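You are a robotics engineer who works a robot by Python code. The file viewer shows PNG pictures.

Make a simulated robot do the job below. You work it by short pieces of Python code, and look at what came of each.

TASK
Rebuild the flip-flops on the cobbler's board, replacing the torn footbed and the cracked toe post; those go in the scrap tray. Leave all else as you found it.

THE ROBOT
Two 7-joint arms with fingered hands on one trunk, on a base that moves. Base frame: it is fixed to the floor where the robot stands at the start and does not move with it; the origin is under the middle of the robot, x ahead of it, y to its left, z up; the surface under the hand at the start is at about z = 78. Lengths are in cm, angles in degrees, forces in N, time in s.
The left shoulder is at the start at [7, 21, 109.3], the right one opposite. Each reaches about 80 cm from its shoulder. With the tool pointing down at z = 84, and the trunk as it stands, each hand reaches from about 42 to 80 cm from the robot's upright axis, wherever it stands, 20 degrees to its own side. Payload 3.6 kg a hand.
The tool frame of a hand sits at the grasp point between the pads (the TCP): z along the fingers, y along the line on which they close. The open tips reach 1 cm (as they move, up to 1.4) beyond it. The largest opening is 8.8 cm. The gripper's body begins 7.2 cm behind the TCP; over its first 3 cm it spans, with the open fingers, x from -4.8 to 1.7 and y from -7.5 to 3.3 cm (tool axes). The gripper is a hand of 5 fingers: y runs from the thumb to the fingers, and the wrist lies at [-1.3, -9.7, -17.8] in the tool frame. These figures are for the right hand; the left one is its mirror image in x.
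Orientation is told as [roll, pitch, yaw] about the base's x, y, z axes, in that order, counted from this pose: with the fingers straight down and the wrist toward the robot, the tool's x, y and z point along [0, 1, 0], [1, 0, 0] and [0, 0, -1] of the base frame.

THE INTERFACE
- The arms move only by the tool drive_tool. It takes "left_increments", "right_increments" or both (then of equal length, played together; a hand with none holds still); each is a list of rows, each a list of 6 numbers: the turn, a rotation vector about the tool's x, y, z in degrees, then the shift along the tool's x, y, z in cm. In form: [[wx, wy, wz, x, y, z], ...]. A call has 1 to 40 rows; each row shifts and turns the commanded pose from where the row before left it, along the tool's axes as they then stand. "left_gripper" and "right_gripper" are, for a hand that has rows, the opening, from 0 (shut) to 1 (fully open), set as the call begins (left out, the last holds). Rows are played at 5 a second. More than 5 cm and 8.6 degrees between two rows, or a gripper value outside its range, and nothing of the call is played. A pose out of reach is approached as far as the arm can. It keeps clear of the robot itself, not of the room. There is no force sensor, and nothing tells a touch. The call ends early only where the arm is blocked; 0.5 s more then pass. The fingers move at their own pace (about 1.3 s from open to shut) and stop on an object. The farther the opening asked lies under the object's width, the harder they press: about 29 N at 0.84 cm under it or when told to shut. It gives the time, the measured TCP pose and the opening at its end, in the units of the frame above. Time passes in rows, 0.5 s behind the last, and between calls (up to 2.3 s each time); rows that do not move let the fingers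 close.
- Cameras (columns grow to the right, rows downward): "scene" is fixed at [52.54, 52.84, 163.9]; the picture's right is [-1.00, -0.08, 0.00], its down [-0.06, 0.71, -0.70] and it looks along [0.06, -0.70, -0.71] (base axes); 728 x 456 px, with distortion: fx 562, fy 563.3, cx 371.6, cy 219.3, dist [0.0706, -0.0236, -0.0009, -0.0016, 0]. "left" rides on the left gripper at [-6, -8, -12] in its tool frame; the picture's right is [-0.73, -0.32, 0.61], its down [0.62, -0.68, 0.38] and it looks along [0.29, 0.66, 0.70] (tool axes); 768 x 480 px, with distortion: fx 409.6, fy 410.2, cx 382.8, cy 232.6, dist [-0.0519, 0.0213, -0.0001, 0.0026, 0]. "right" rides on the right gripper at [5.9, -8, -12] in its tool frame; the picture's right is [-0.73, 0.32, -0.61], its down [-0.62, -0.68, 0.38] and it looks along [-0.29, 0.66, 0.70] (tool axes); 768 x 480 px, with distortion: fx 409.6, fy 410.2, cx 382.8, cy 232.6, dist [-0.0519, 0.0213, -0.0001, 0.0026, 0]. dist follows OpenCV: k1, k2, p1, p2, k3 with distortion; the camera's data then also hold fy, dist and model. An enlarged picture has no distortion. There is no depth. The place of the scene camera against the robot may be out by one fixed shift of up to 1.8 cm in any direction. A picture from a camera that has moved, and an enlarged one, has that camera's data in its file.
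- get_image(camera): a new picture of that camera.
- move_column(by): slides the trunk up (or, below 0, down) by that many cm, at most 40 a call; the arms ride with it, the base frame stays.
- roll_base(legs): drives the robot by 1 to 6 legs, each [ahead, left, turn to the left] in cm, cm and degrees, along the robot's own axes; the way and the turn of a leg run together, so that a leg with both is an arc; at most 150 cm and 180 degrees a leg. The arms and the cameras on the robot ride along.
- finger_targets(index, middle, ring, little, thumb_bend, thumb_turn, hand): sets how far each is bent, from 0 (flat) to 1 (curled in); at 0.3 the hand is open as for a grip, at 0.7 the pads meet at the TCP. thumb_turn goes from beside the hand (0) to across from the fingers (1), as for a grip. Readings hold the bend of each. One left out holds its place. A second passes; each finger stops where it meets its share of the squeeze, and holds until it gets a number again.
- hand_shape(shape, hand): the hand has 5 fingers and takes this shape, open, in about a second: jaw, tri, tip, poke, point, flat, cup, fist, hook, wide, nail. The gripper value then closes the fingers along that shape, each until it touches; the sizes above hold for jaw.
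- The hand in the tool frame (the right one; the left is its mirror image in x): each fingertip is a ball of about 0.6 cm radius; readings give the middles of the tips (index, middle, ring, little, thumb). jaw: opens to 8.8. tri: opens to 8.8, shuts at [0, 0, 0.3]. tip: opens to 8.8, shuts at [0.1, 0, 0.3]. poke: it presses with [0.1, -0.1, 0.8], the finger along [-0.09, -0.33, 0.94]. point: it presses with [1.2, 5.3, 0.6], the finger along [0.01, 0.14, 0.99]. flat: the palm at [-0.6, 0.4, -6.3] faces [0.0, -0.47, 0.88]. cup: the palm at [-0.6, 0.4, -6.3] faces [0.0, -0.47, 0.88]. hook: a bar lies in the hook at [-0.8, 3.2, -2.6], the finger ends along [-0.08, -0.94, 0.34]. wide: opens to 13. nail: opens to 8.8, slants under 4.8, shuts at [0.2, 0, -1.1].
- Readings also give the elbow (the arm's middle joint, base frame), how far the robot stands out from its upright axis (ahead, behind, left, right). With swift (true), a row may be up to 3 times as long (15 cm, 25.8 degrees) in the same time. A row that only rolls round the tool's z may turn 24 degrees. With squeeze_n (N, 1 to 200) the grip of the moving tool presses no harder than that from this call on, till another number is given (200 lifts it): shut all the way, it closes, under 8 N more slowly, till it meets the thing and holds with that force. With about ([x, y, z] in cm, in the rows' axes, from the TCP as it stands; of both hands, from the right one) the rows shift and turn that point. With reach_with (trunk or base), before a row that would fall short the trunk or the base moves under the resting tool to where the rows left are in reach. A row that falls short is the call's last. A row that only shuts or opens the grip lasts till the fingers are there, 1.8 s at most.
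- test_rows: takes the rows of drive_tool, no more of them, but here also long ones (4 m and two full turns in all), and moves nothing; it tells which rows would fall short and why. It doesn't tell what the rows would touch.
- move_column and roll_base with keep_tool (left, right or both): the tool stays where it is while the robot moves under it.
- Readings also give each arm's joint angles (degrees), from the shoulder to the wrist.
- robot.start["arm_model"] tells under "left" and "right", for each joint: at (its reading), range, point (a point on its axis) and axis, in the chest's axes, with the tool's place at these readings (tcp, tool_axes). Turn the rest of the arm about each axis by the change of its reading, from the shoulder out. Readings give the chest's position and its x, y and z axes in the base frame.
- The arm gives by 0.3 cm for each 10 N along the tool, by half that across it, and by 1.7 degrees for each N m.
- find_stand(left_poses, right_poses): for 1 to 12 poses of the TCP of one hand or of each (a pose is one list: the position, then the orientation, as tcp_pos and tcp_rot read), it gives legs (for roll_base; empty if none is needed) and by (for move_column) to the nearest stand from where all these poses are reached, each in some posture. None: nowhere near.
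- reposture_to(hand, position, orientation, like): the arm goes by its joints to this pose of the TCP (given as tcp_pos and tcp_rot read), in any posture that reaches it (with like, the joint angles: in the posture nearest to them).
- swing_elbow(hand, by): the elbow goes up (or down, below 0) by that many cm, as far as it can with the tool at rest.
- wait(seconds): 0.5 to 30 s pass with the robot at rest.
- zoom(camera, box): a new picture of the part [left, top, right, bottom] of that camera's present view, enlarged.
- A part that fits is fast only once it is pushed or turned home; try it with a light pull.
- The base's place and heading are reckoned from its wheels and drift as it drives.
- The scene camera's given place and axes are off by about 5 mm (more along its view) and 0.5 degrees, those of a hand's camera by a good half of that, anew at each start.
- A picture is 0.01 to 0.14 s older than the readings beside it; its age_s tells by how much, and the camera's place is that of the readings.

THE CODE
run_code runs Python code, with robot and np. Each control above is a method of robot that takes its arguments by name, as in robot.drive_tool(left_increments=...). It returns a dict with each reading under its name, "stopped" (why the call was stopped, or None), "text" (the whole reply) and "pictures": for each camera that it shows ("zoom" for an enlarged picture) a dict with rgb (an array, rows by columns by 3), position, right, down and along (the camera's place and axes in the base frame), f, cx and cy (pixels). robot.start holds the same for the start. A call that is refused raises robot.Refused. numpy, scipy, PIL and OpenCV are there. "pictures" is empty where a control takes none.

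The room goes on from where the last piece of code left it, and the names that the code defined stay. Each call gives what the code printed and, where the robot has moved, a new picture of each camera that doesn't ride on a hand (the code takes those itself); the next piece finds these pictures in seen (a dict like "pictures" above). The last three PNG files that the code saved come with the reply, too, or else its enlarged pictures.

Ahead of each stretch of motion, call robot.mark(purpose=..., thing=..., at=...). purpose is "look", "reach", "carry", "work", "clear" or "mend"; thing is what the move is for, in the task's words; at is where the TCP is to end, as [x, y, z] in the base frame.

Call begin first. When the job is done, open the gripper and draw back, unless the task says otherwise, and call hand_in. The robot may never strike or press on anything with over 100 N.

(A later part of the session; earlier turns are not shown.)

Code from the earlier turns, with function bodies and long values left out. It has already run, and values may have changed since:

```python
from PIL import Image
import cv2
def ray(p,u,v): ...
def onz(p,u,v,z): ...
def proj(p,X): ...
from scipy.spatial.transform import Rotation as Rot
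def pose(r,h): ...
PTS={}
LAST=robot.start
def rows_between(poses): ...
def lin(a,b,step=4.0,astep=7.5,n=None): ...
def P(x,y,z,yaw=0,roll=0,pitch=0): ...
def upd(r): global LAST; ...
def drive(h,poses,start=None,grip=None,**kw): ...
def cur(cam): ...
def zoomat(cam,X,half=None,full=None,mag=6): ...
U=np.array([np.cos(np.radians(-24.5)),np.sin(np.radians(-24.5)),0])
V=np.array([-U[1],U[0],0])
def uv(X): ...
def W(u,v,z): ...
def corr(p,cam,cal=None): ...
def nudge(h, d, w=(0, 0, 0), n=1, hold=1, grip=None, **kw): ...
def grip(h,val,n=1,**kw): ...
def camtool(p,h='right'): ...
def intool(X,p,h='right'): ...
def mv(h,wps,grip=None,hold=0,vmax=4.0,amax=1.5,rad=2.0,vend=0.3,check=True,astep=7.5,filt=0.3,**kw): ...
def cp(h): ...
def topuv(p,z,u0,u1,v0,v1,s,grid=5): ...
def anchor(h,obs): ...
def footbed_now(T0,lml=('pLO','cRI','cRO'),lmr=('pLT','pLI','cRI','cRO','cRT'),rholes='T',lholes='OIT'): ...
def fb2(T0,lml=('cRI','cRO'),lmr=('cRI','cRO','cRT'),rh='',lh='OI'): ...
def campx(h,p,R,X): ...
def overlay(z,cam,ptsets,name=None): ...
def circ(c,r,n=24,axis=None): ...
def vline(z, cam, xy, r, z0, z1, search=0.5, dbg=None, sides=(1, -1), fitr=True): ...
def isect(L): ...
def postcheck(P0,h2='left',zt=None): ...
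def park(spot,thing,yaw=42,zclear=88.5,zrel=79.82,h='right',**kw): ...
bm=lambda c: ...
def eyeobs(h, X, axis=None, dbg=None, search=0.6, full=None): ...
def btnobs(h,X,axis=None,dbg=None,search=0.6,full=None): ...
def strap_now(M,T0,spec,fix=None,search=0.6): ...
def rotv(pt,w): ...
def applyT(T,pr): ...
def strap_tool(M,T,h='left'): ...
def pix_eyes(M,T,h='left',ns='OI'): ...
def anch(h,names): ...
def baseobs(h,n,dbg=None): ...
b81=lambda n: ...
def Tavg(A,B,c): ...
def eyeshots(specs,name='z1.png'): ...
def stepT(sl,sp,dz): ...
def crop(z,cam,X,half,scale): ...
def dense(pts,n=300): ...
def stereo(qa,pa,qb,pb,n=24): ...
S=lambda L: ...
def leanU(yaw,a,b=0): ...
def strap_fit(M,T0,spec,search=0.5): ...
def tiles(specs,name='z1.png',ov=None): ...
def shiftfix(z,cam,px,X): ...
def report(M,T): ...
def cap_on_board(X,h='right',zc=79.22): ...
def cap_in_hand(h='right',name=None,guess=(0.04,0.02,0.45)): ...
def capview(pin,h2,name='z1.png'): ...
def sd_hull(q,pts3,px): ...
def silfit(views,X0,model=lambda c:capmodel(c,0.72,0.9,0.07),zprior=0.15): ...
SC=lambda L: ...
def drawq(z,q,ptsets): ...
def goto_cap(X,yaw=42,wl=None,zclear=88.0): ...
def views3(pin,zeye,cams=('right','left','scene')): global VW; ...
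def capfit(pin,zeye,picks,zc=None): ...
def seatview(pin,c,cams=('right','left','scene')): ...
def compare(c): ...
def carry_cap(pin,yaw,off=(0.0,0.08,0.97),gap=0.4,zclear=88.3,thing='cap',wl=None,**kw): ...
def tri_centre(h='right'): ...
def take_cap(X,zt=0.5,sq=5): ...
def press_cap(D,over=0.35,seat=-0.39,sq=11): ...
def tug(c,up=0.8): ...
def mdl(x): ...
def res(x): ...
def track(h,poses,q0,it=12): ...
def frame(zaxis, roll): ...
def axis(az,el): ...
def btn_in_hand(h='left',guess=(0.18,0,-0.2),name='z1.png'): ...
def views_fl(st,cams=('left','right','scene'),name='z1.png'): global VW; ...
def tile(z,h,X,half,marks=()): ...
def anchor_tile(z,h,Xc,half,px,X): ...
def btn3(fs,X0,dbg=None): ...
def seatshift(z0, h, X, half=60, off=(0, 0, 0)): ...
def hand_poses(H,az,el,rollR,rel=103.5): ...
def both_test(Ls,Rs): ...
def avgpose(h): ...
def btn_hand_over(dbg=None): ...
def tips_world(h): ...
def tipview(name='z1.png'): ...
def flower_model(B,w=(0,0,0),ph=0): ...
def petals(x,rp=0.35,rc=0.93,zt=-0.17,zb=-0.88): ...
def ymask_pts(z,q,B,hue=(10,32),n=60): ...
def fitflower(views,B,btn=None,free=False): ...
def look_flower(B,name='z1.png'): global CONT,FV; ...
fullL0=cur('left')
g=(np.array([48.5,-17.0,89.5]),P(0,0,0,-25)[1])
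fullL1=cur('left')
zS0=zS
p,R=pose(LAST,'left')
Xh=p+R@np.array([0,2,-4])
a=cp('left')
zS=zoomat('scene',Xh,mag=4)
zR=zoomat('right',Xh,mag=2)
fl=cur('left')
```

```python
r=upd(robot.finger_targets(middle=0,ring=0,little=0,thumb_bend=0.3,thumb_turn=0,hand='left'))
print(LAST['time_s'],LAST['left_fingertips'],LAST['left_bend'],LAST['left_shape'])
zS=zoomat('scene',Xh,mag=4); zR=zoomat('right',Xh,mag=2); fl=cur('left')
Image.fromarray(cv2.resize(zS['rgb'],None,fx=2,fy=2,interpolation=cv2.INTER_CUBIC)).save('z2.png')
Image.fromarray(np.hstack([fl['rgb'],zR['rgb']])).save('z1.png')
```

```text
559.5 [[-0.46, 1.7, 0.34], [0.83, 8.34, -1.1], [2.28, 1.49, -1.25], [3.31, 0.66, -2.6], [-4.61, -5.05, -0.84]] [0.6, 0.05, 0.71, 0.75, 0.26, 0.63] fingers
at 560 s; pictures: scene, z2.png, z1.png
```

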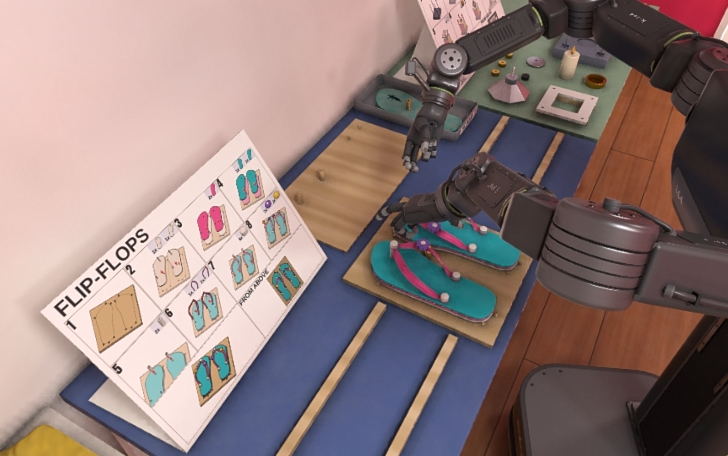

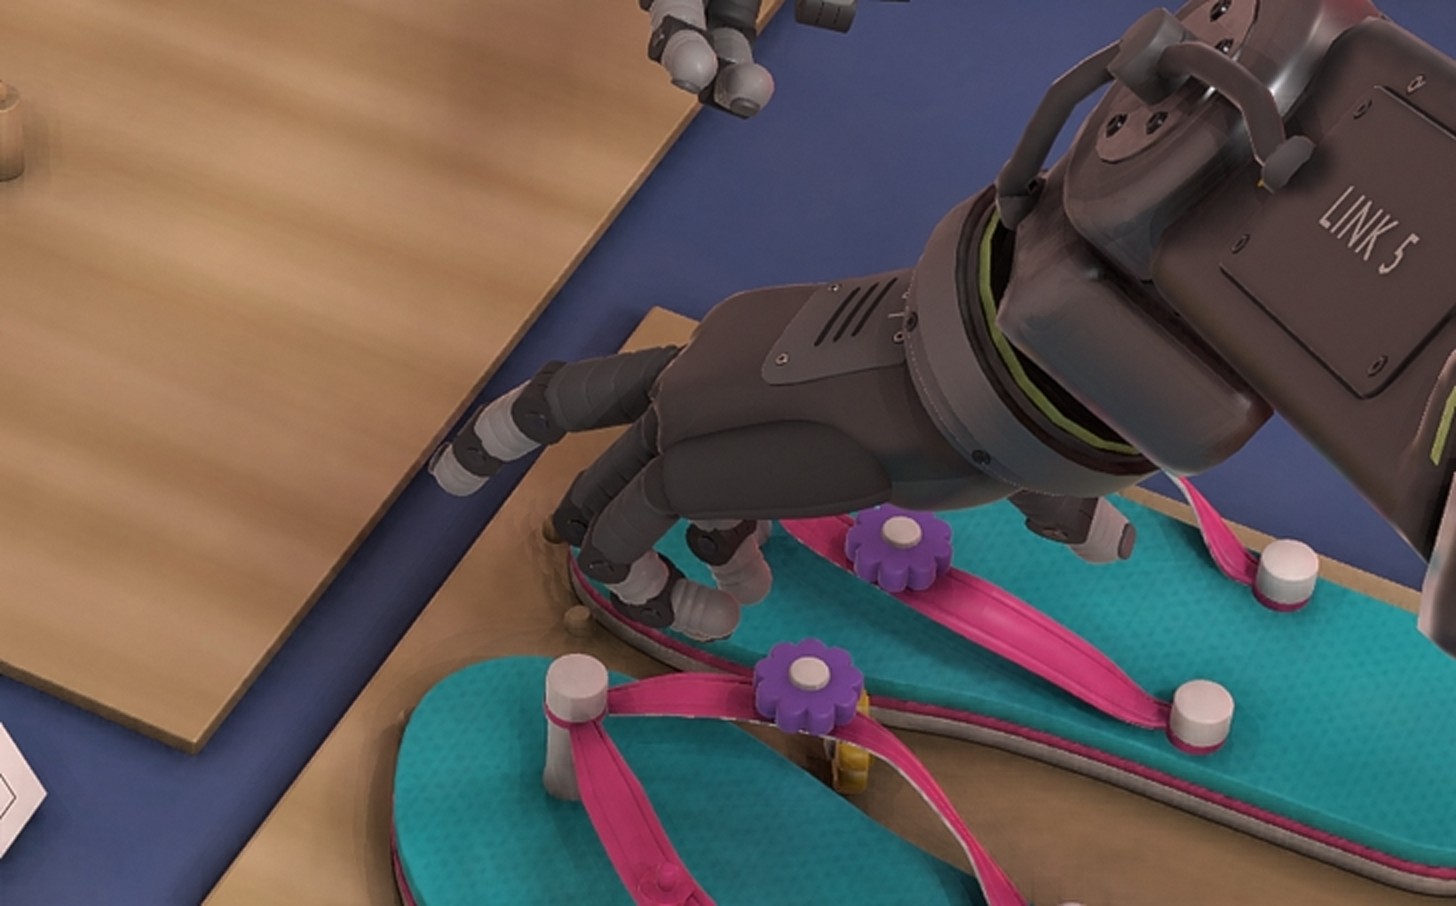

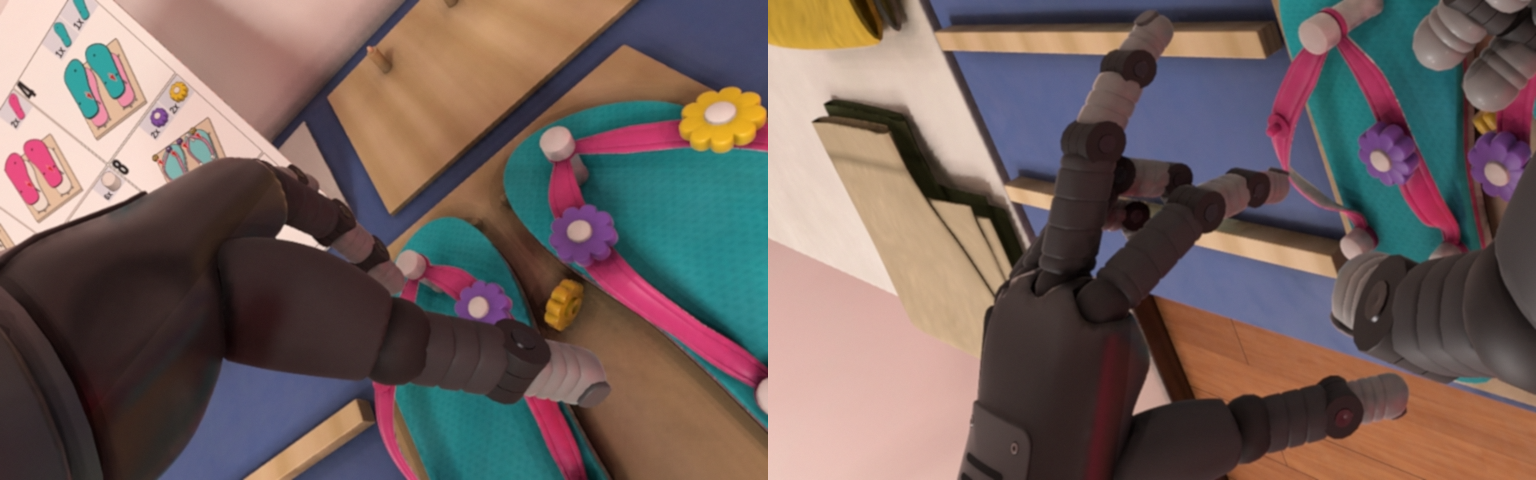

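```python
q0_=corr(zS0,'scene'); pL,RLn=pose(LAST,'left')
def on_toolx(q,px,xt):
    o_,d_=ray(q,*px); ot,dt=RLn.T@(o_-pL),RLn.T@d_; return ot+dt*((xt-ot[0])/dt[0])
for n_,px,xt in (('little PIP',(548/2,298/2),4.2),('little DIP',(630/2,297/2),3.9),('little tip',(655/2,252/2),3.1),('little knuckle',(548/2,178/2),4.2),('middle PIP(0.55)',(490/2,197/2),1.5)): print(n_,on_toolx(q0_,px,xt))
qS=corr(zS,'scene')
for n_,px,xt in (('middle PIP flat',(538/2,415/2),1.5),('middle DIP flat',(482/2,457/2),1.5),('middle tip',(455/2,470/2),0.85),('middle base',(660/2,378/2),0.85)): print(n_,on_toolx(qS,px,xt))
ct=np.array([-0.75,8.7,-1.8])
for yaw in (-25,-35,-45):
  for b in (30,38,45):
    Rp=Rot.from_rotvec(np.radians(yaw+25)*np.array([0,0,1])).as_matrix()@leanU(-25,0,b); ps=[(W(u_,-0.2,z_)-Rp@ct,Rp) for u_,z_ in ((53,87),(53,81.3),(51.6,80.05),(41,80.05))]
    m,q_=track('left',lin(cp('left'),ps[0],n=6)+ps,LAST['left_joint angles'],it=10)
    print(yaw,b,round(m,1),q_.round(),robot.test_rows(left_increments=rows_between([cp('left')]+ps))['text'].split('\n')[0][:150])
```

```text
little PIP [ 4.2   1.32 -3.69]
little DIP [ 3.9  -0.44 -4.38]
little tip [ 3.1  -0.58 -5.1 ]
little knuckle [ 4.2   1.51 -7.22]
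middle PIP(0.55) [ 1.5   4.1  -2.99]
middle PIP flat [ 1.5   6.13 -4.57]
middle DIP flat [ 1.5  7.5 -2.6]
middle tip [ 0.85  8.53 -1.12]
middle base [ 0.85  3.55 -6.39]
-25 30 19.5 [ 108.    8. -125.  117.   84.  -52.   83.] every row is in reach
-25 38 11.8 [ 110.    6. -126.  110.  101.  -53.   69.] every row is in reach
-25 45 2.9 [ 107.    5. -124.  103.  111.  -60.   59.] every row is in reach
-35 30 19.8 [ 108.   11. -125.  117.   85.  -51.   70.] every row is in reach
-35 38 11.3 [ 109.    7. -126.  109.  101.  -53.   57.] every row is in reach
-35 45 1.8 [ 107.    5. -124.  102.  111.  -61.   49.] every row is in reach
-45 30 19.7 [ 107.   13. -126.  116.   86.  -50.   56.] every row is in reach
-45 38 10.7 [ 109.    8. -126.  108.  102.  -54.   45.] every row is in reach
-45 45 0.9 [ 107.    5. -124.  101.  110.  -62.   38.] every row is in reach
at 560 s; pictures: scene
```

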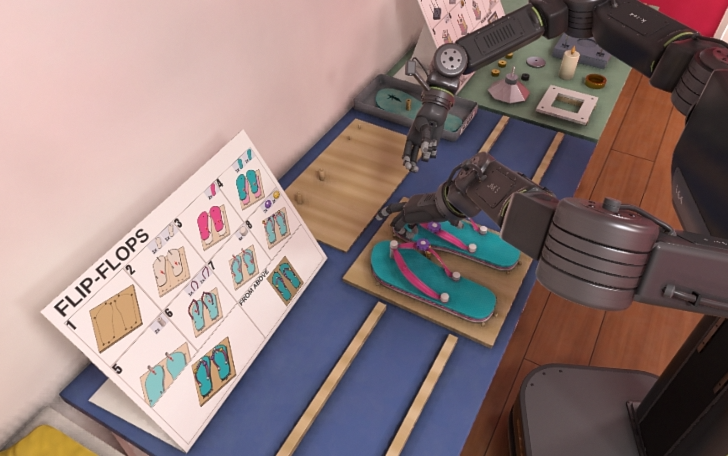

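```python
Rp=leanU(-25,0,36); ct=np.array([-0.75,8.6,-1.9])
robot.mark(purpose='mend',thing='yellow flower',at=list(W(53,-0.2,87.3)-Rp@ct))
upd(robot.hand_shape(shape='point',hand='left')); print(LAST['left_fingertips'],LAST['left_bend'])
upd(robot.finger_targets(index=0,hand='left')); print(LAST['left_fingertips'],LAST['left_bend'])
mv('left',[(W(53,-0.2,87.4)-Rp@ct,Rp)],amax=0.6,astep=5); print(LAST['left_fingertips'],LAST['left_bend'])
p,R=pose(LAST,'left'); Xh=p+R@np.array([0,5,-2])
zS=zoomat('scene',Xh-[0,0,2],mag=4); zR=zoomat('right',Xh-[0,0,2],mag=2); fl=cur('left')
Image.fromarray(cv2.resize(zS['rgb'],None,fx=2,fy=2,interpolation=cv2.INTER_CUBIC)).save('z2.png')
Image.fromarray(np.hstack([fl['rgb'],zR['rgb']])).save('z1.png')
```

```text
[[-1.1, 5.41, -0.07], [0.75, -0.72, -4.34], [2.05, -0.92, -4.68], [3.2, -0.87, -4.98], [-1.44, 3.32, -2.11]] [0.28, 0.96, 0.96, 0.95, 0.89, 0.49]
[[-0.9, 7.42, -1.3], [0.81, -0.53, -4.7], [2.17, -0.89, -5.24], [3.11, -0.8, -5.63], [-1.57, 2.69, -2.19]] [0.08, 1.0, 0.99, 0.99, 1.0, 0.87]
left t 566.2 [41.33, -18.26, 90.83] [-0.5, 36.0, -25.2] w 4.07 q [104.8, 2.4, -111.8, 81.6, 108.0, -71.0, 48.7] chest [-3.38, -11.7, 112.49]
   err [ 0.19 -0.2  -0.08] [-0.1   0.05 -0.  ]
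   cam err [ 0.14 -0.19 -0.12]
[[-0.96, 8.21, -2.14], [0.81, -0.53, -4.7], [2.17, -0.89, -5.24], [3.11, -0.8, -5.63], [-1.57, 2.69, -2.19]] [0.0, 1.0, 0.99, 0.99, 1.0, 0.87]
at 566 s; pictures: scene, z2.png, z1.png
```

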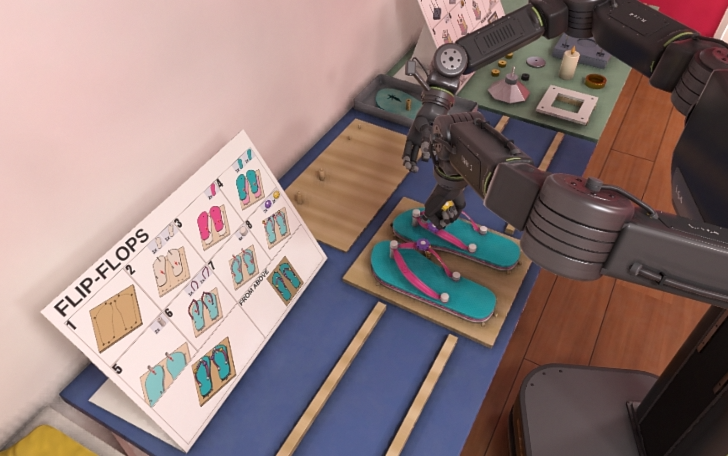

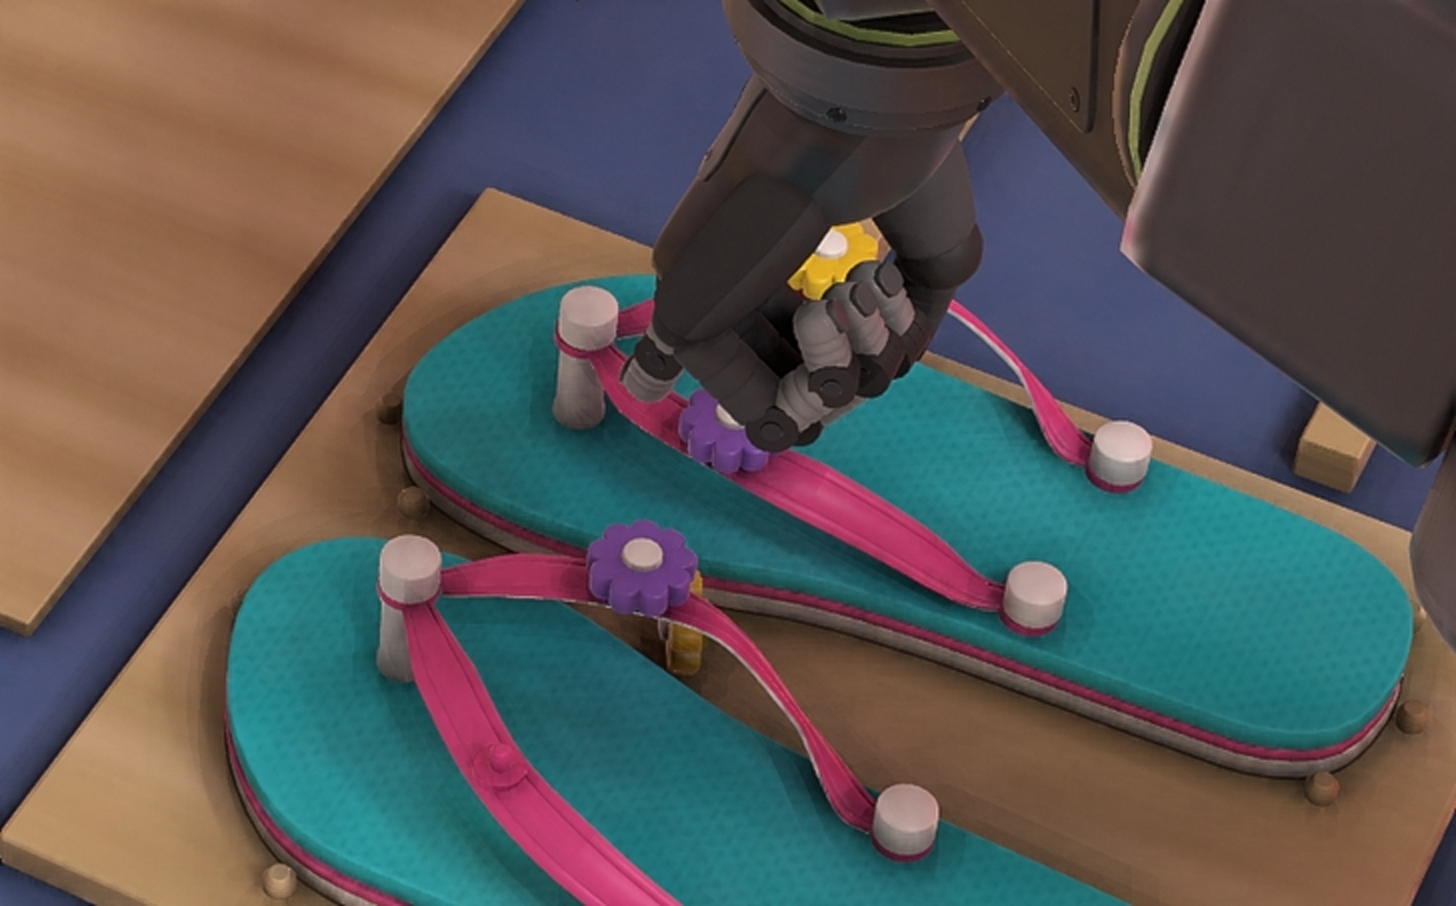

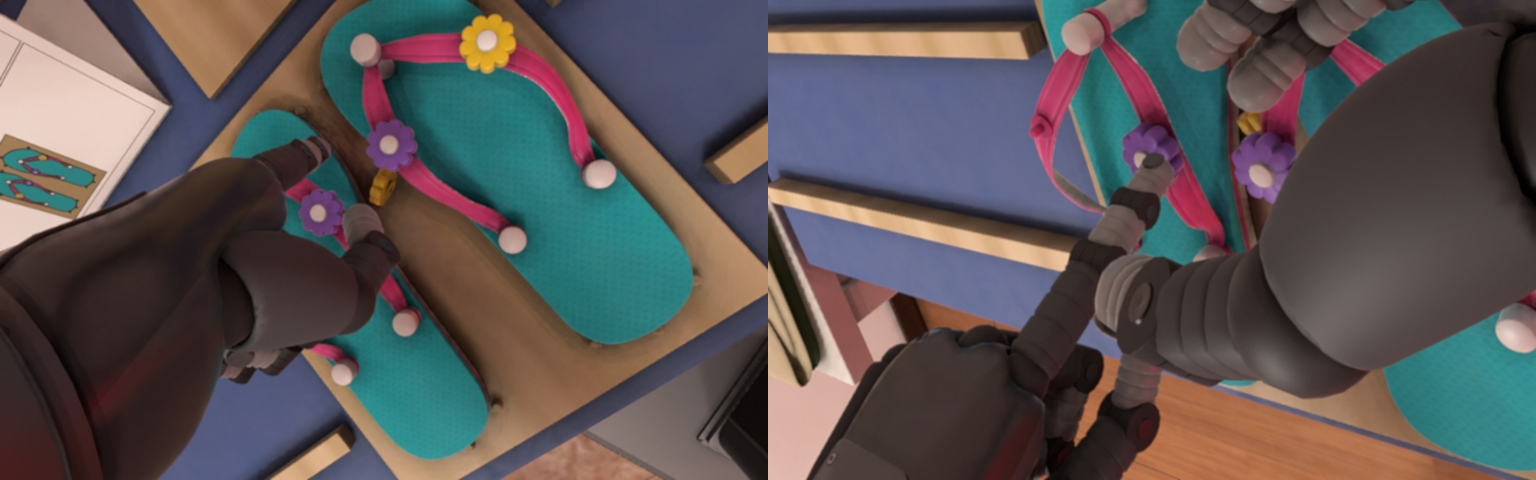

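```python
qS=corr(zS,'scene'); qL1=corr(fullL1,'left'); edge=np.array([(985,678),(990,685),(1020,740),(1055,800),(1085,870),(1105,920),(1125,960)])/2
ed=np.c_[np.interp(np.linspace(0,6,200),range(7),edge[:,0]),np.interp(np.linspace(0,6,200),range(7),edge[:,1])]
for px in [(690,615),(735,650),(770,690),(800,735),(820,780)]:
    best=min(((np.linalg.norm(ed-proj(qL1,onz(qS,px[0]/2,px[1]/2,z_))[0],axis=1).min(),z_) for z_ in np.arange(81,85,0.03))); print(px,np.round(best,2),np.round(uv(onz(qS,px[0]/2,px[1]/2,best[1])),2))
ct=np.array(LAST['left_fingertips'][0]); pa,Ra=avgpose('left'); tipw=pa+Ra@ct; print('tip',np.round(uv(tipw),2))
dbg=[]
for k in ('Lp','Rp'):
    z,u_,v_=btnobs('left',PTS[k],search=0.5); print(k,np.round(uv(onz(corr(z,'left'),u_,v_,85.37)),2))
z=zoomat('left',W(52,-0.2,84),mag=4); q=corr(z,'left'); pc,Rc=camtool(z,'left')
im=drawq(z,q,[circ(pc+Rc@ct,0.55,12),circ(W(53,-0.2,81.3),0.55,12),circ(W(51.3,-0.25,80.55),0.1,4)]); Image.fromarray(cv2.resize(im,None,fx=1.6,fy=1.6,interpolation=cv2.INTER_CUBIC)).save('z1.png')
```

```text
(690, 615) [ 0.42 84.42] [50.12  2.91 84.42]
(735, 650) [ 0.02 84.03] [48.86  3.05 84.03]
(770, 690) [ 0.38 83.4 ] [47.82  3.24 83.4 ]
(800, 735) [ 0.35 82.68] [46.83  3.55 82.68]
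(820, 780) [ 0.2 81.9] [46.07  3.94 81.9 ]
tip [53.   -0.49 87.75]
Lp [51.72  2.48 85.37]
Rp [51.78 -2.78 85.37]
at 566 s; pictures: z1.png
```

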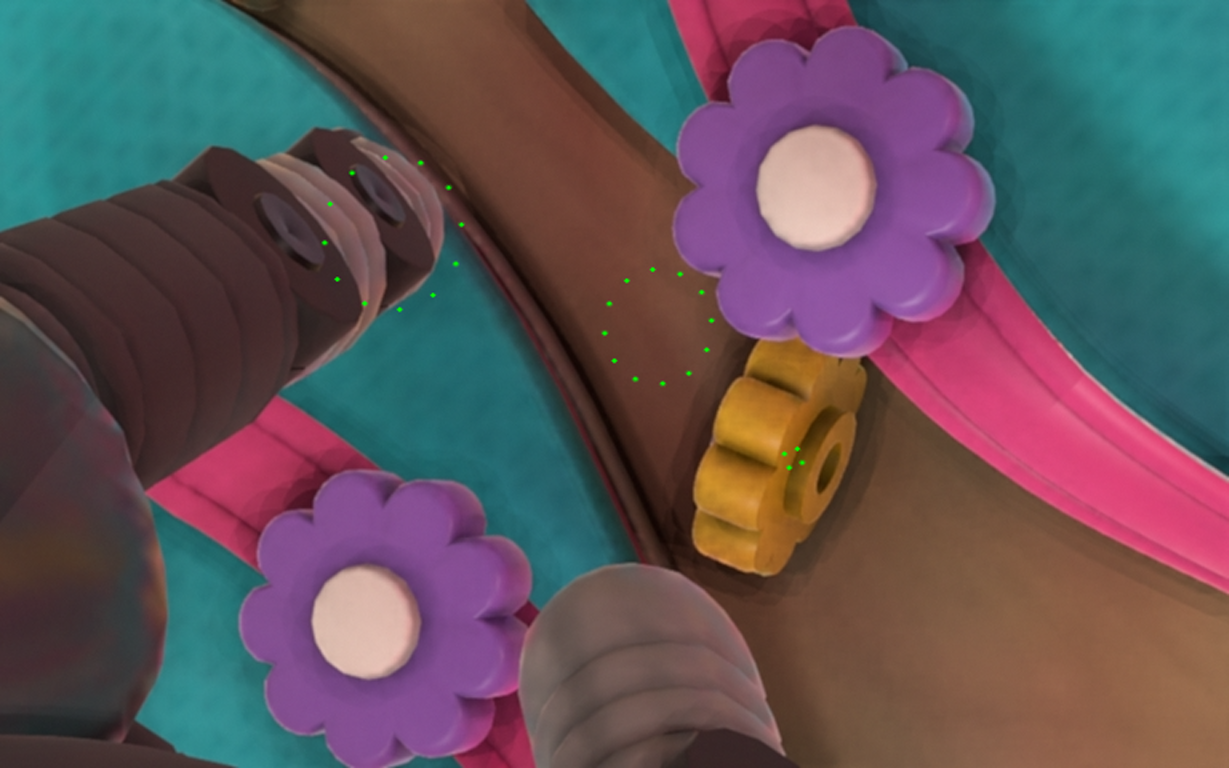

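```python
def tip_move(pts,**kw):
    # pts: uvz of the index tip; relative to its present measured place
    pa,Ra=avgpose('left'); t0=pa+Ra@ct+TOFF; p,R=cp('left')
    return mv('left',[(p+W(*x)-t0,R) for x in pts],filt=0,**kw)
TOFF=0.12*V+0.1*U
robot.mark(purpose='mend',thing='yellow flower',at=list(W(51.2,-0.25,81.4)-Rp@ct))
tip_move([(53.15,-0.2,86),(53.15,-0.2,81.4)],amax=0.6,vend=0.15,rad=1)
pa,Ra=avgpose('left'); print('tip',uv(pa+Ra@ct+TOFF),LAST['left_fingertips'][0])
z=zoomat('left',W(51.5,-0.2,82),mag=3); zr=zoomat('right',W(51.5,-0.2,83),mag=4); zs=zoomat('scene',W(50,0,82),mag=6)
Image.fromarray(np.hstack([z['rgb'],zr['rgb']])).save('z1.png'); Image.fromarray(cv2.resize(zs['rgb'],None,fx=1.6,fy=1.6,interpolation=cv2.INTER_CUBIC)).save('z2.png')
```

```text
left t 568.1 [41.3, -17.85, 84.42] [-0.5, 36.0, -25.2] w 3.91 q [97.9, 1.3, -115.1, 80.0, 102.4, -66.2, 49.5] chest [-3.38, -11.7, 112.49]
   err [-0.01  0.14 -0.12] [-0.08  0.02  0.  ]
tip [53.   -0.06 81.36] [-1.0, 8.08, -2.16]
at 568 s; pictures: scene, z1.png, z2.png
```

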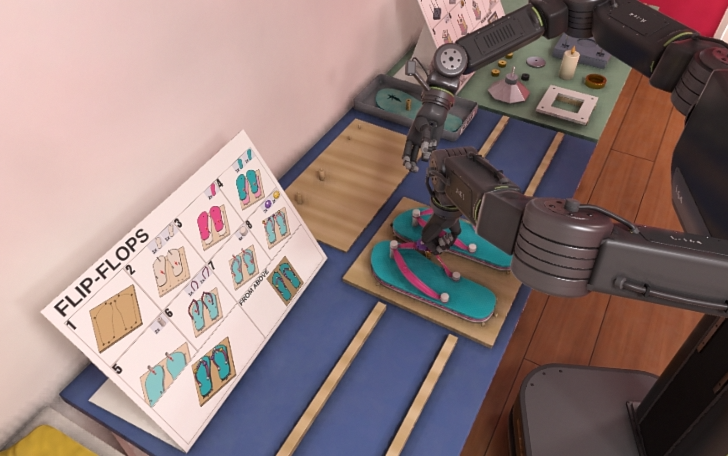

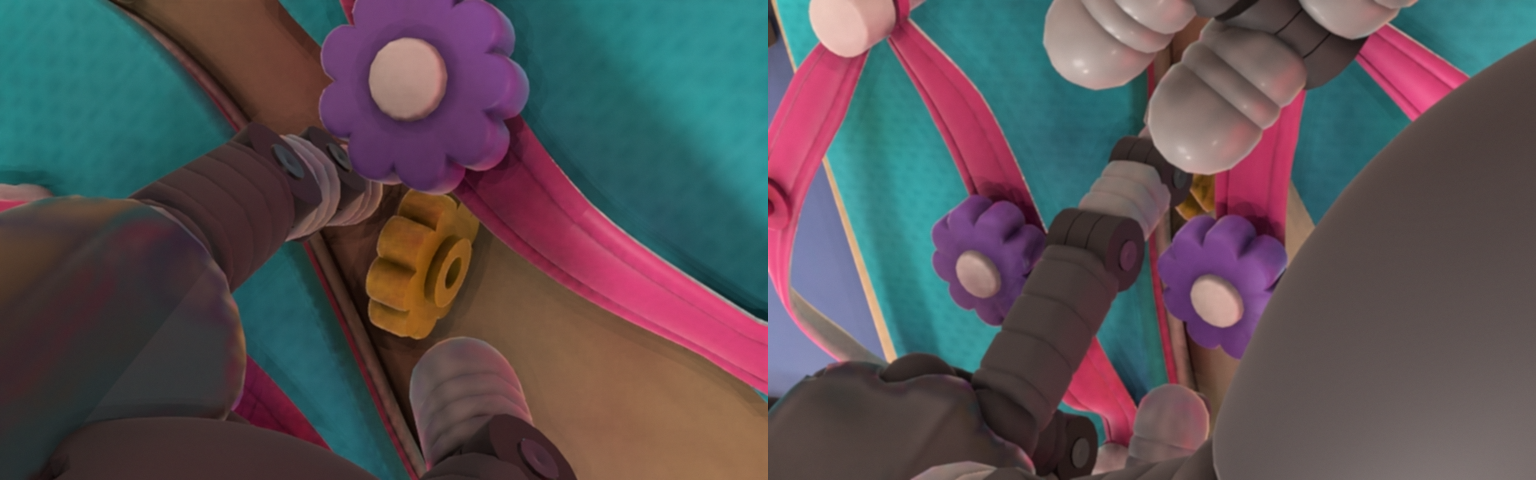

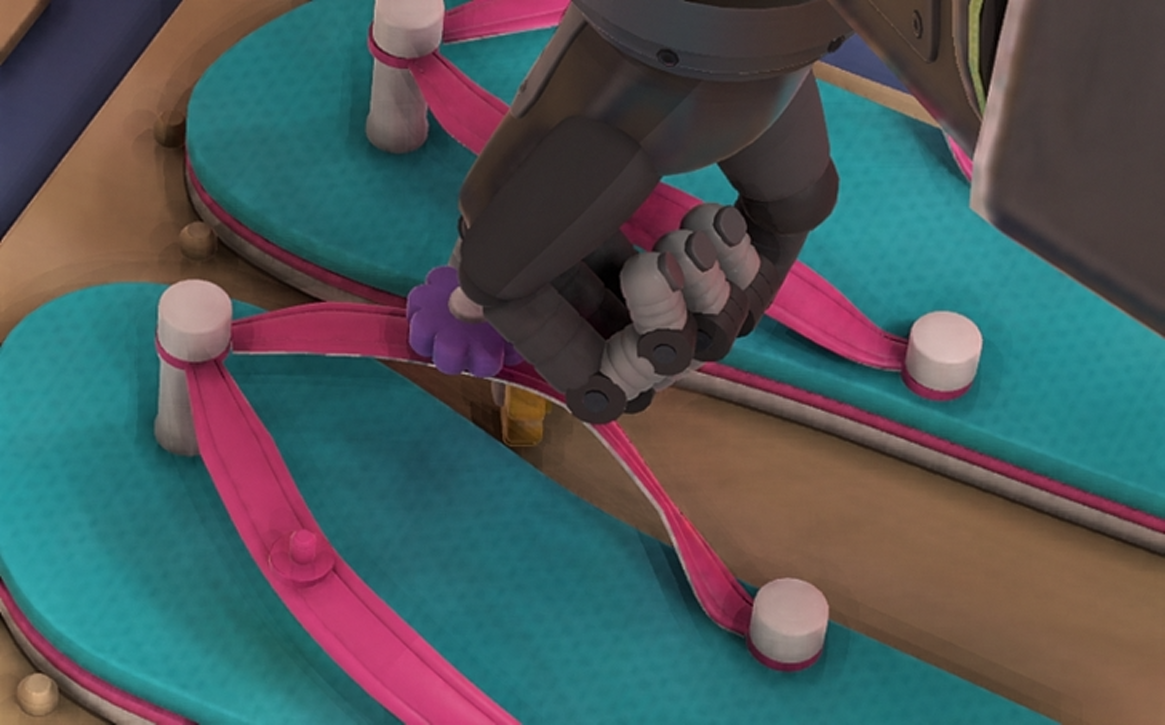

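```python
tip_move([(51.35,-0.2,81.35)],vmax=0.4,amax=0.2,vend=0.15)
def slotview(X=None):
    X=W(50,-0.2,81) if X is None else X
    pa,Ra=avgpose('left'); print('tip',uv(pa+Ra@ct+TOFF),LAST['left_fingertips'][0])
    z=zoomat('left',X,mag=3); zs=zoomat('scene',X,mag=6)
    Image.fromarray(np.hstack([z['rgb'],cv2.resize(zs['rgb'],(766,480),interpolation=cv2.INTER_CUBIC)])).save('z1.png'); return z,zs
z,zs=slotview()
```

```text
left t 569.6 [39.96, -17.33, 84.49] [-0.5, 36.0, -25.2] w 3.91 q [99.1, 2.6, -116.4, 84.7, 101.8, -64.4, 52.5] chest [-3.29, -11.64, 112.71]
   err [ 0.21  0.1  -0.04] [-0.08  0.02  0.  ]
tip [51.46 -0.2  81.36] [-1.0, 8.08, -2.16]
at 570 s; pictures: scene, z1.png
```

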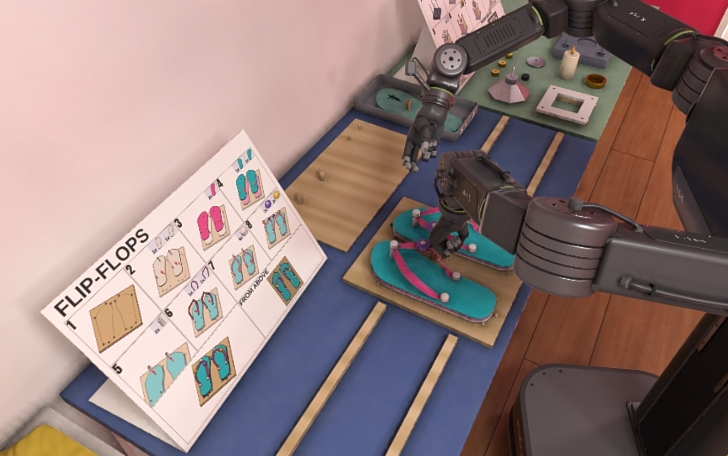

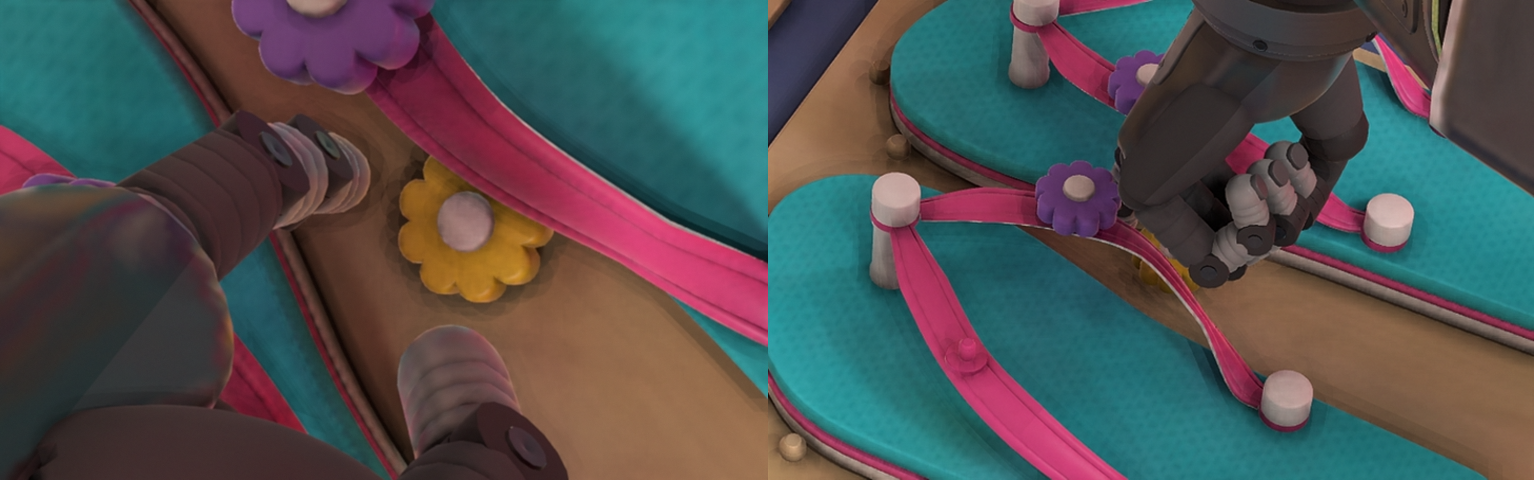

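```python
def flower_uv(guess):
    z,u_,v_=btnobs('left',guess,search=0.7); q=corr(z,'left'); pc,Rc=camtool(z,'left'); pa,Ra=avgpose('left')
    X=onz(q,u_,v_,80.41+pc[2]-pa[2])+(pa-pc); print('flower',np.round(uv(X),2)); return uv(X)
F=flower_uv(onz(corr(z,'left'),465,221,80.45))
d=np.array([-1,(-0.1-F[1])/8]); d/=np.linalg.norm(d); s0=F[:2]-2.15*d; s0[1]=max(s0[1],-1.0); print(s0)
robot.mark(purpose='mend',thing='yellow flower',at=list(W(41.3,-0.2,80.05)-Rp@ct))
e0=F[:2]+1.6*d
tip_move([(s0[0],-0.45,80.7),(s0[0]-0.15,max(s0[1],-0.65),80.08),(F[0]+1.2,s0[1],80.08),(e0[0],e0[1]-0.08,80.08)],vmax=0.6,amax=0.25,vend=0.15,rad=0.3)
z,zs=slotview(W(e0[0]-1.5,-0.2,80.5))
```

```text
flower [49.63 -1.16 80.41]
[51.77 -1.  ]
left t 572.0 [36.36, -16.67, 83.23] [-0.5, 36.0, -25.2] w 3.91 q [99.3, 4.2, -117.7, 93.7, 97.6, -61.8, 60.6] chest [-3.3, -11.63, 112.71]
   err [ 0.06  0.1  -0.02] [-0.08  0.02  0.  ]
tip [47.96 -1.11 80.07] [-1.0, 8.08, -2.16]
at 572 s; pictures: scene, z1.png
```

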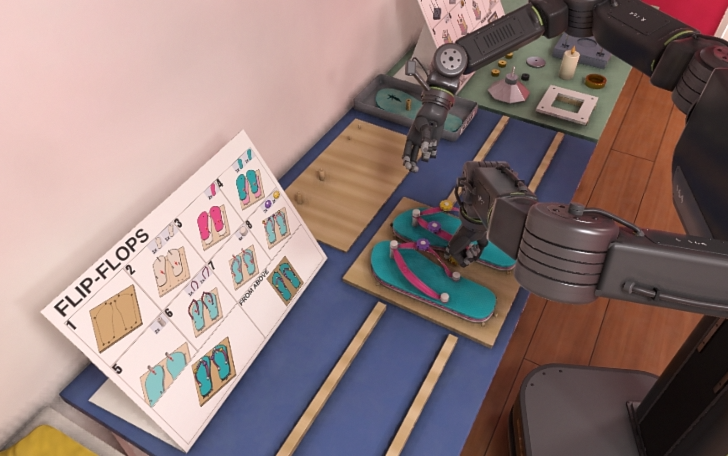

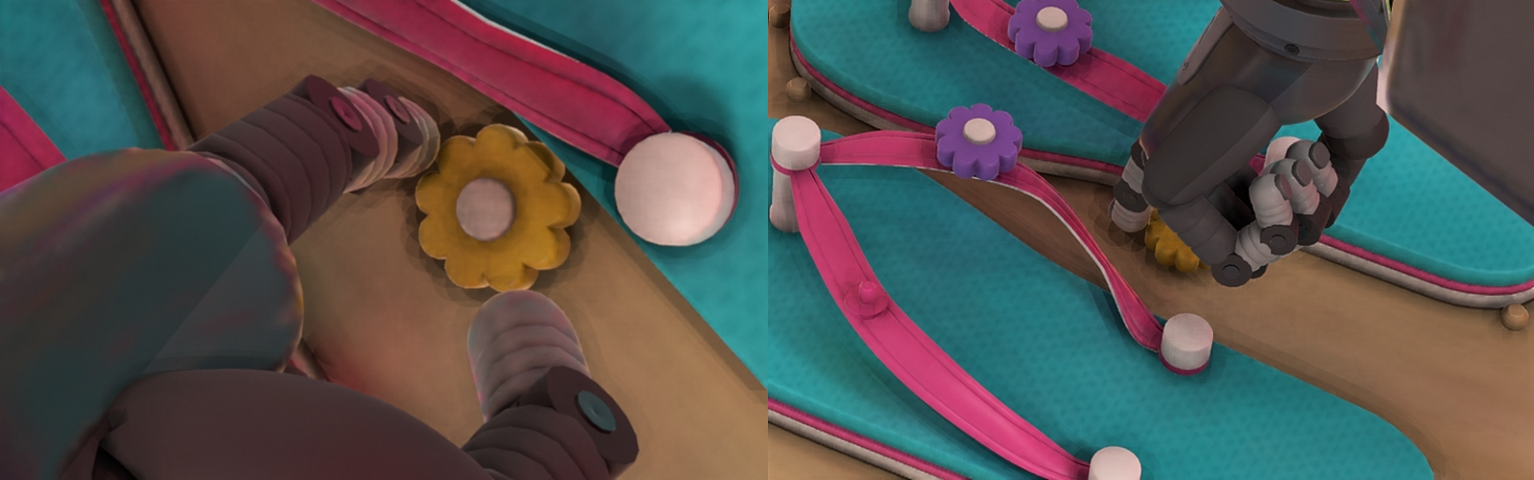

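```python
F=flower_uv(onz(corr(z,'left'),486,209,80.45))
def sweep(F,goal,L):
    pa,Ra=avgpose('left'); t=uv(pa+Ra@ct+TOFF); d=np.array(goal)-F[:2]; d/=np.linalg.norm(d)
    gap=np.linalg.norm(F[:2]-t[:2]); s=F[:2]-d*max(gap,1.75); e=s+d*L; print('gap',gap,'start',s,'end',e)
    tip_move([(s[0],s[1],80.08),(e[0],e[1],80.08)],vmax=0.7,amax=0.3,vend=0.15,rad=0.3)
    X=W(*(e+1.75*d),80.45); z,zs=slotview(X); return z,X
z,X=sweep(F,(39.0,0.0),3.6)
```

```text
flower [46.04 -1.54 80.41]
gap 1.9657050416240027 start [47.96 -1.96] end [44.45 -1.19]
left t 574.0 [33.17, -15.45, 83.07] [-0.5, 36.0, -25.2] w 3.91 q [99.1, 7.7, -116.7, 102.8, 92.8, -62.5, 67.6] chest [-3.3, -11.63, 112.69]
   err [ 0.1  -0.06 -0.19] [-0.08  0.02  0.  ]
tip [44.48 -1.18 80.05] [-1.0, 8.08, -2.16]
at 574 s; pictures: scene, z1.png
```

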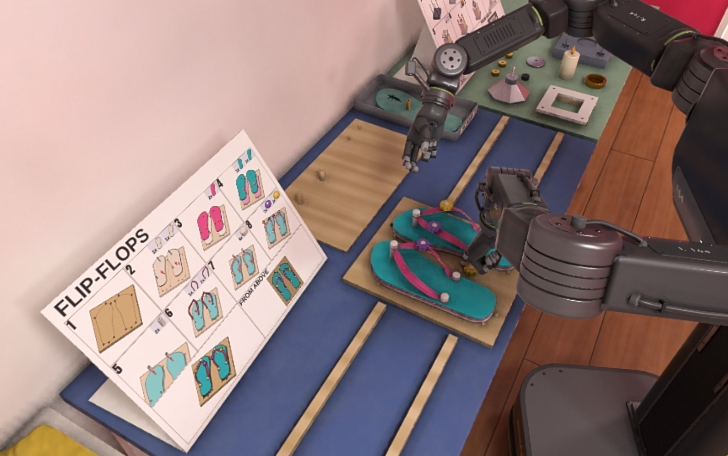

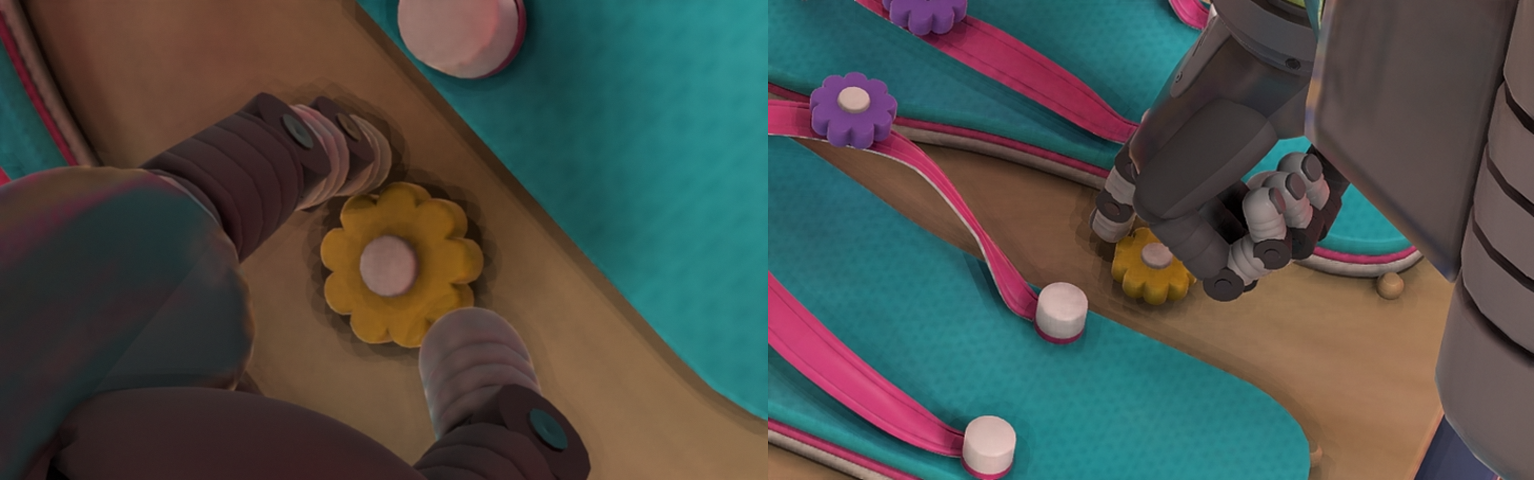

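```python
F=flower_uv(onz(corr(z,'left'),388,266,80.45))
z,X=sweep(F,(39.0,-0.1),2.9)
F=flower_uv(X)
```

```text
flower [42.63 -0.62 80.41]
gap 1.9330338321489076 start [44.54 -0.89] end [41.67 -0.48]
left t 575.8 [30.8, -13.56, 83.3] [-0.5, 36.0, -25.1] w 3.91 q [100.2, 10.7, -117.6, 110.2, 90.0, -61.9, 72.3] chest [-3.31, -11.62, 112.69]
   err [-0.01  0.02  0.01] [-0.08  0.02  0.1 ]
tip [41.67 -0.51 80.17] [-1.0, 8.08, -2.16]
flower [39.87  0.1  80.41]
at 576 s; pictures: scene, z1.png
```

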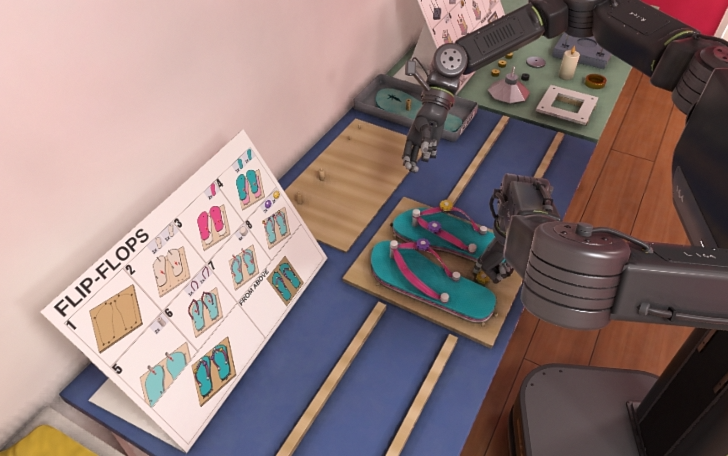

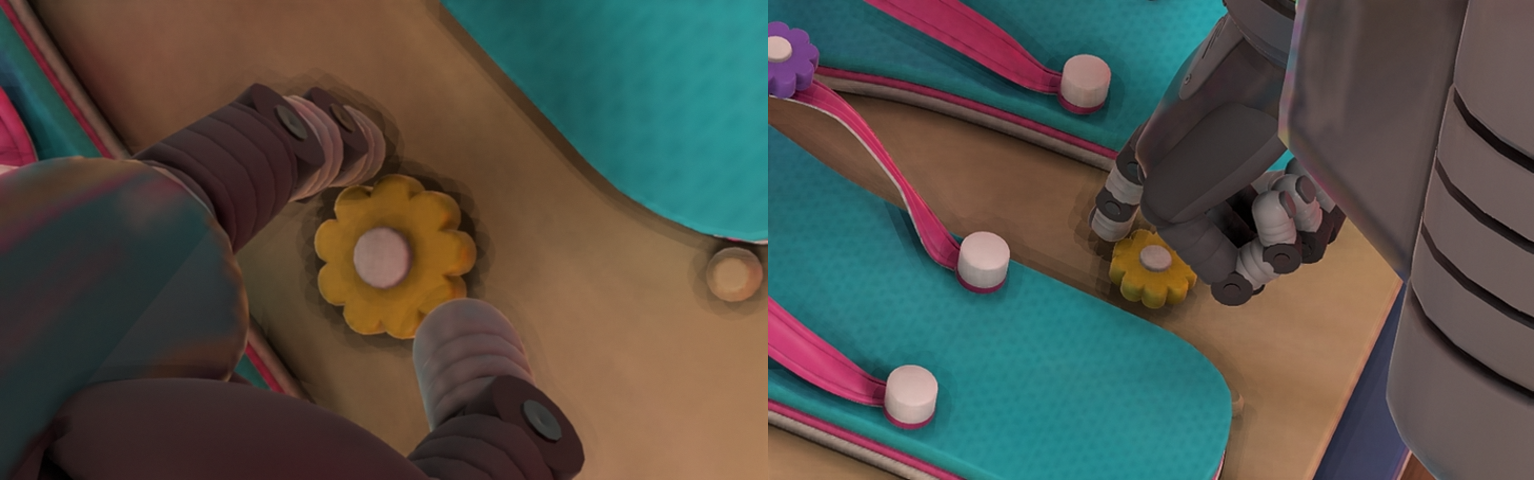

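```python
PTS['fY']=W(F[0],F[1],80.48); RL=leanU(-25,0,-3); gL=(PTS['fY']-RL@np.array([0.1,0,-0.25]),RL)
robot.mark(purpose='reach',thing='yellow flower',at=list(gL[0]))
p,R=cp('left')
mv('left',[(p+0.5*U+[0,0,0.7],R),(p+1.2*U+[0,0,3.0],R),(gL[0]+[0,0,5.0],RL)],amax=0.8,rad=0.7,filt=0)
upd(robot.hand_shape(shape='tri',hand='left')); print(LAST['left_fingertips'])
mv('left',[(gL[0]+[0,0,0.55],RL)],grip=0.47,amax=0.4,vend=0.15,squeeze_n=10); print(LAST['left_fingertips'])
dbg=[]
z,u_,v_=btnobs('left',PTS['fY'],dbg=dbg,search=0.5); q=corr(z,'left'); pc,Rc=camtool(z,'left')
zt=(pc[2]+pose(LAST,'left')[0][2]+cp('left')[0][2])/3; Y=onz(q,u_,v_,80.41+pc[2]-zt)+[0,0,0.07]; T=intool(Y,z,'left'); print('button top in tool',T,zt)
Image.fromarray(np.hstack([cur('left')['rgb'],cv2.resize(dbg[0],(480,480))])).save('z1.png')
```

```text
left t 578.6 [36.18, -16.66, 85.16] [-0.1, -2.8, -24.9] w 3.91 q [100.1, 13.3, -118.9, 125.2, 38.3, -67.0, 105.8] chest [-3.42, -11.62, 112.21]
   err [-0.11 -0.12 -0.07] [-0.03  0.23  0.09]
[[-0.73, 5.04, 0.17], [0.69, 4.71, 0.49], [1.98, -0.72, -4.87], [3.1, -0.88, -5.36], [-0.23, -4.68, 0.22]]
left t 581.4 [36.33, -16.57, 80.85] [-0.2, -2.8, -24.9] w 4.19 q [92.6, 13.3, -120.5, 121.8, 31.5, -67.5, 105.2] chest [-3.36, -11.54, 111.86]
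   err [ 0.04 -0.03  0.07] [-0.12  0.28  0.09]
   cam err [ 0.09 -0.19  0.07]
[[-0.7, 2.76, 0.29], [0.74, 2.76, 0.27], [2.09, -0.59, -4.56], [3.0, -0.73, -5.24], [0.06, -2.78, 0.2]]
button top in tool [ 0.16 -0.24  0.34] 80.83311520377715
at 581 s; pictures: scene, z1.png
```

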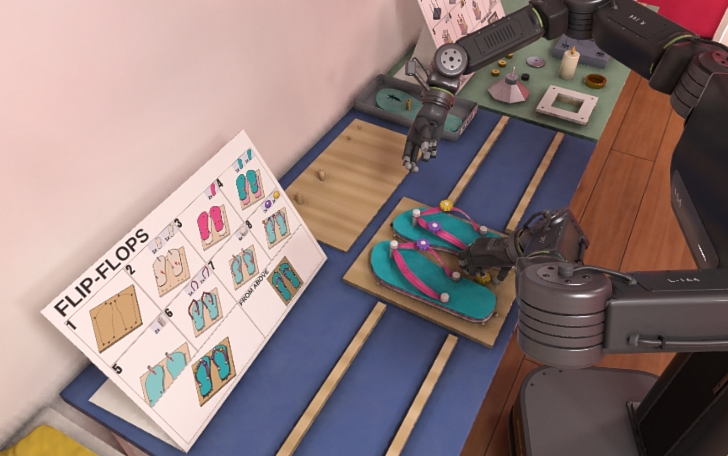

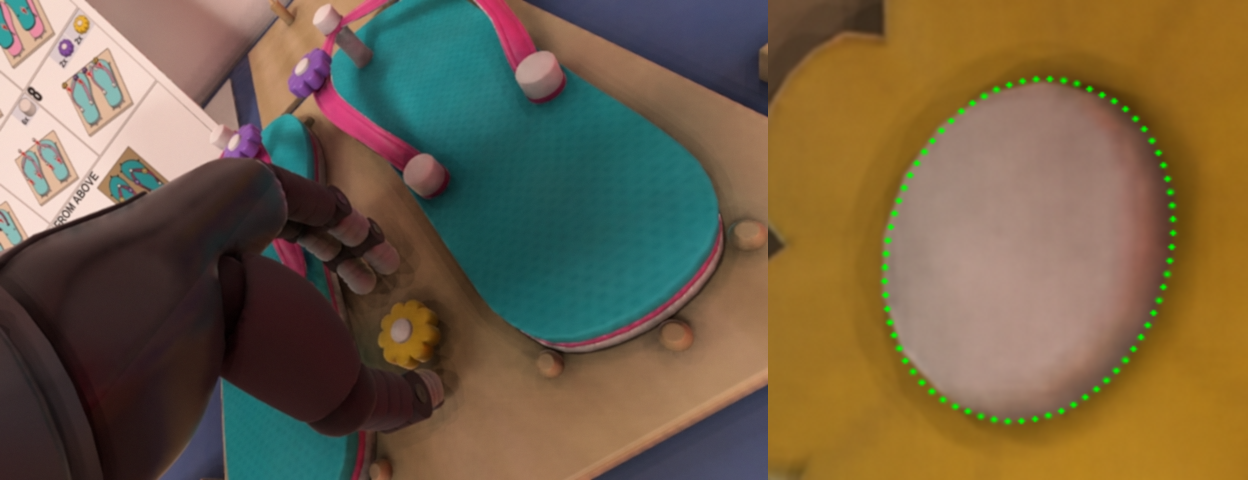

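```python
nudge('left',cp('left')[1]@np.array([-0.02,-0.2,0.52]),n=1,hold=0)
grip('left',0,n=5,squeeze_n=6)
T=btn_in_hand()
```

```text
left t 582.0 [36.19, -16.61, 80.25] [-0.1, -2.8, -24.9] w 4.19 q [91.7, 13.1, -120.8, 121.5, 30.6, -67.9, 105.6] chest [-3.37, -11.55, 111.87]
   err [ 0.05 -0.1  -0.02] [-0.01  0.16  0.08]
left t 584.2 [36.19, -16.59, 80.24] [-0.2, -2.8, -25.0] w 1.67 q [91.8, 13.1, -120.8, 121.4, 30.7, -67.7, 105.4] chest [-3.41, -11.54, 111.87]
   err [ 0.05 -0.08 -0.03] [-0.1   0.2  -0.03]
   tips [[-0.7, 1.19, 0.32], [0.86, 1.31, 0.32], [2.14, -0.62, -5.23], [2.97, -0.76, -5.74], [0.0, -1.87, 0.3]]
   button in hand [ 0.28 -0.23 -0.2 ] [ 0.19 -0.22]
at 584 s; pictures: scene, z1.png
```

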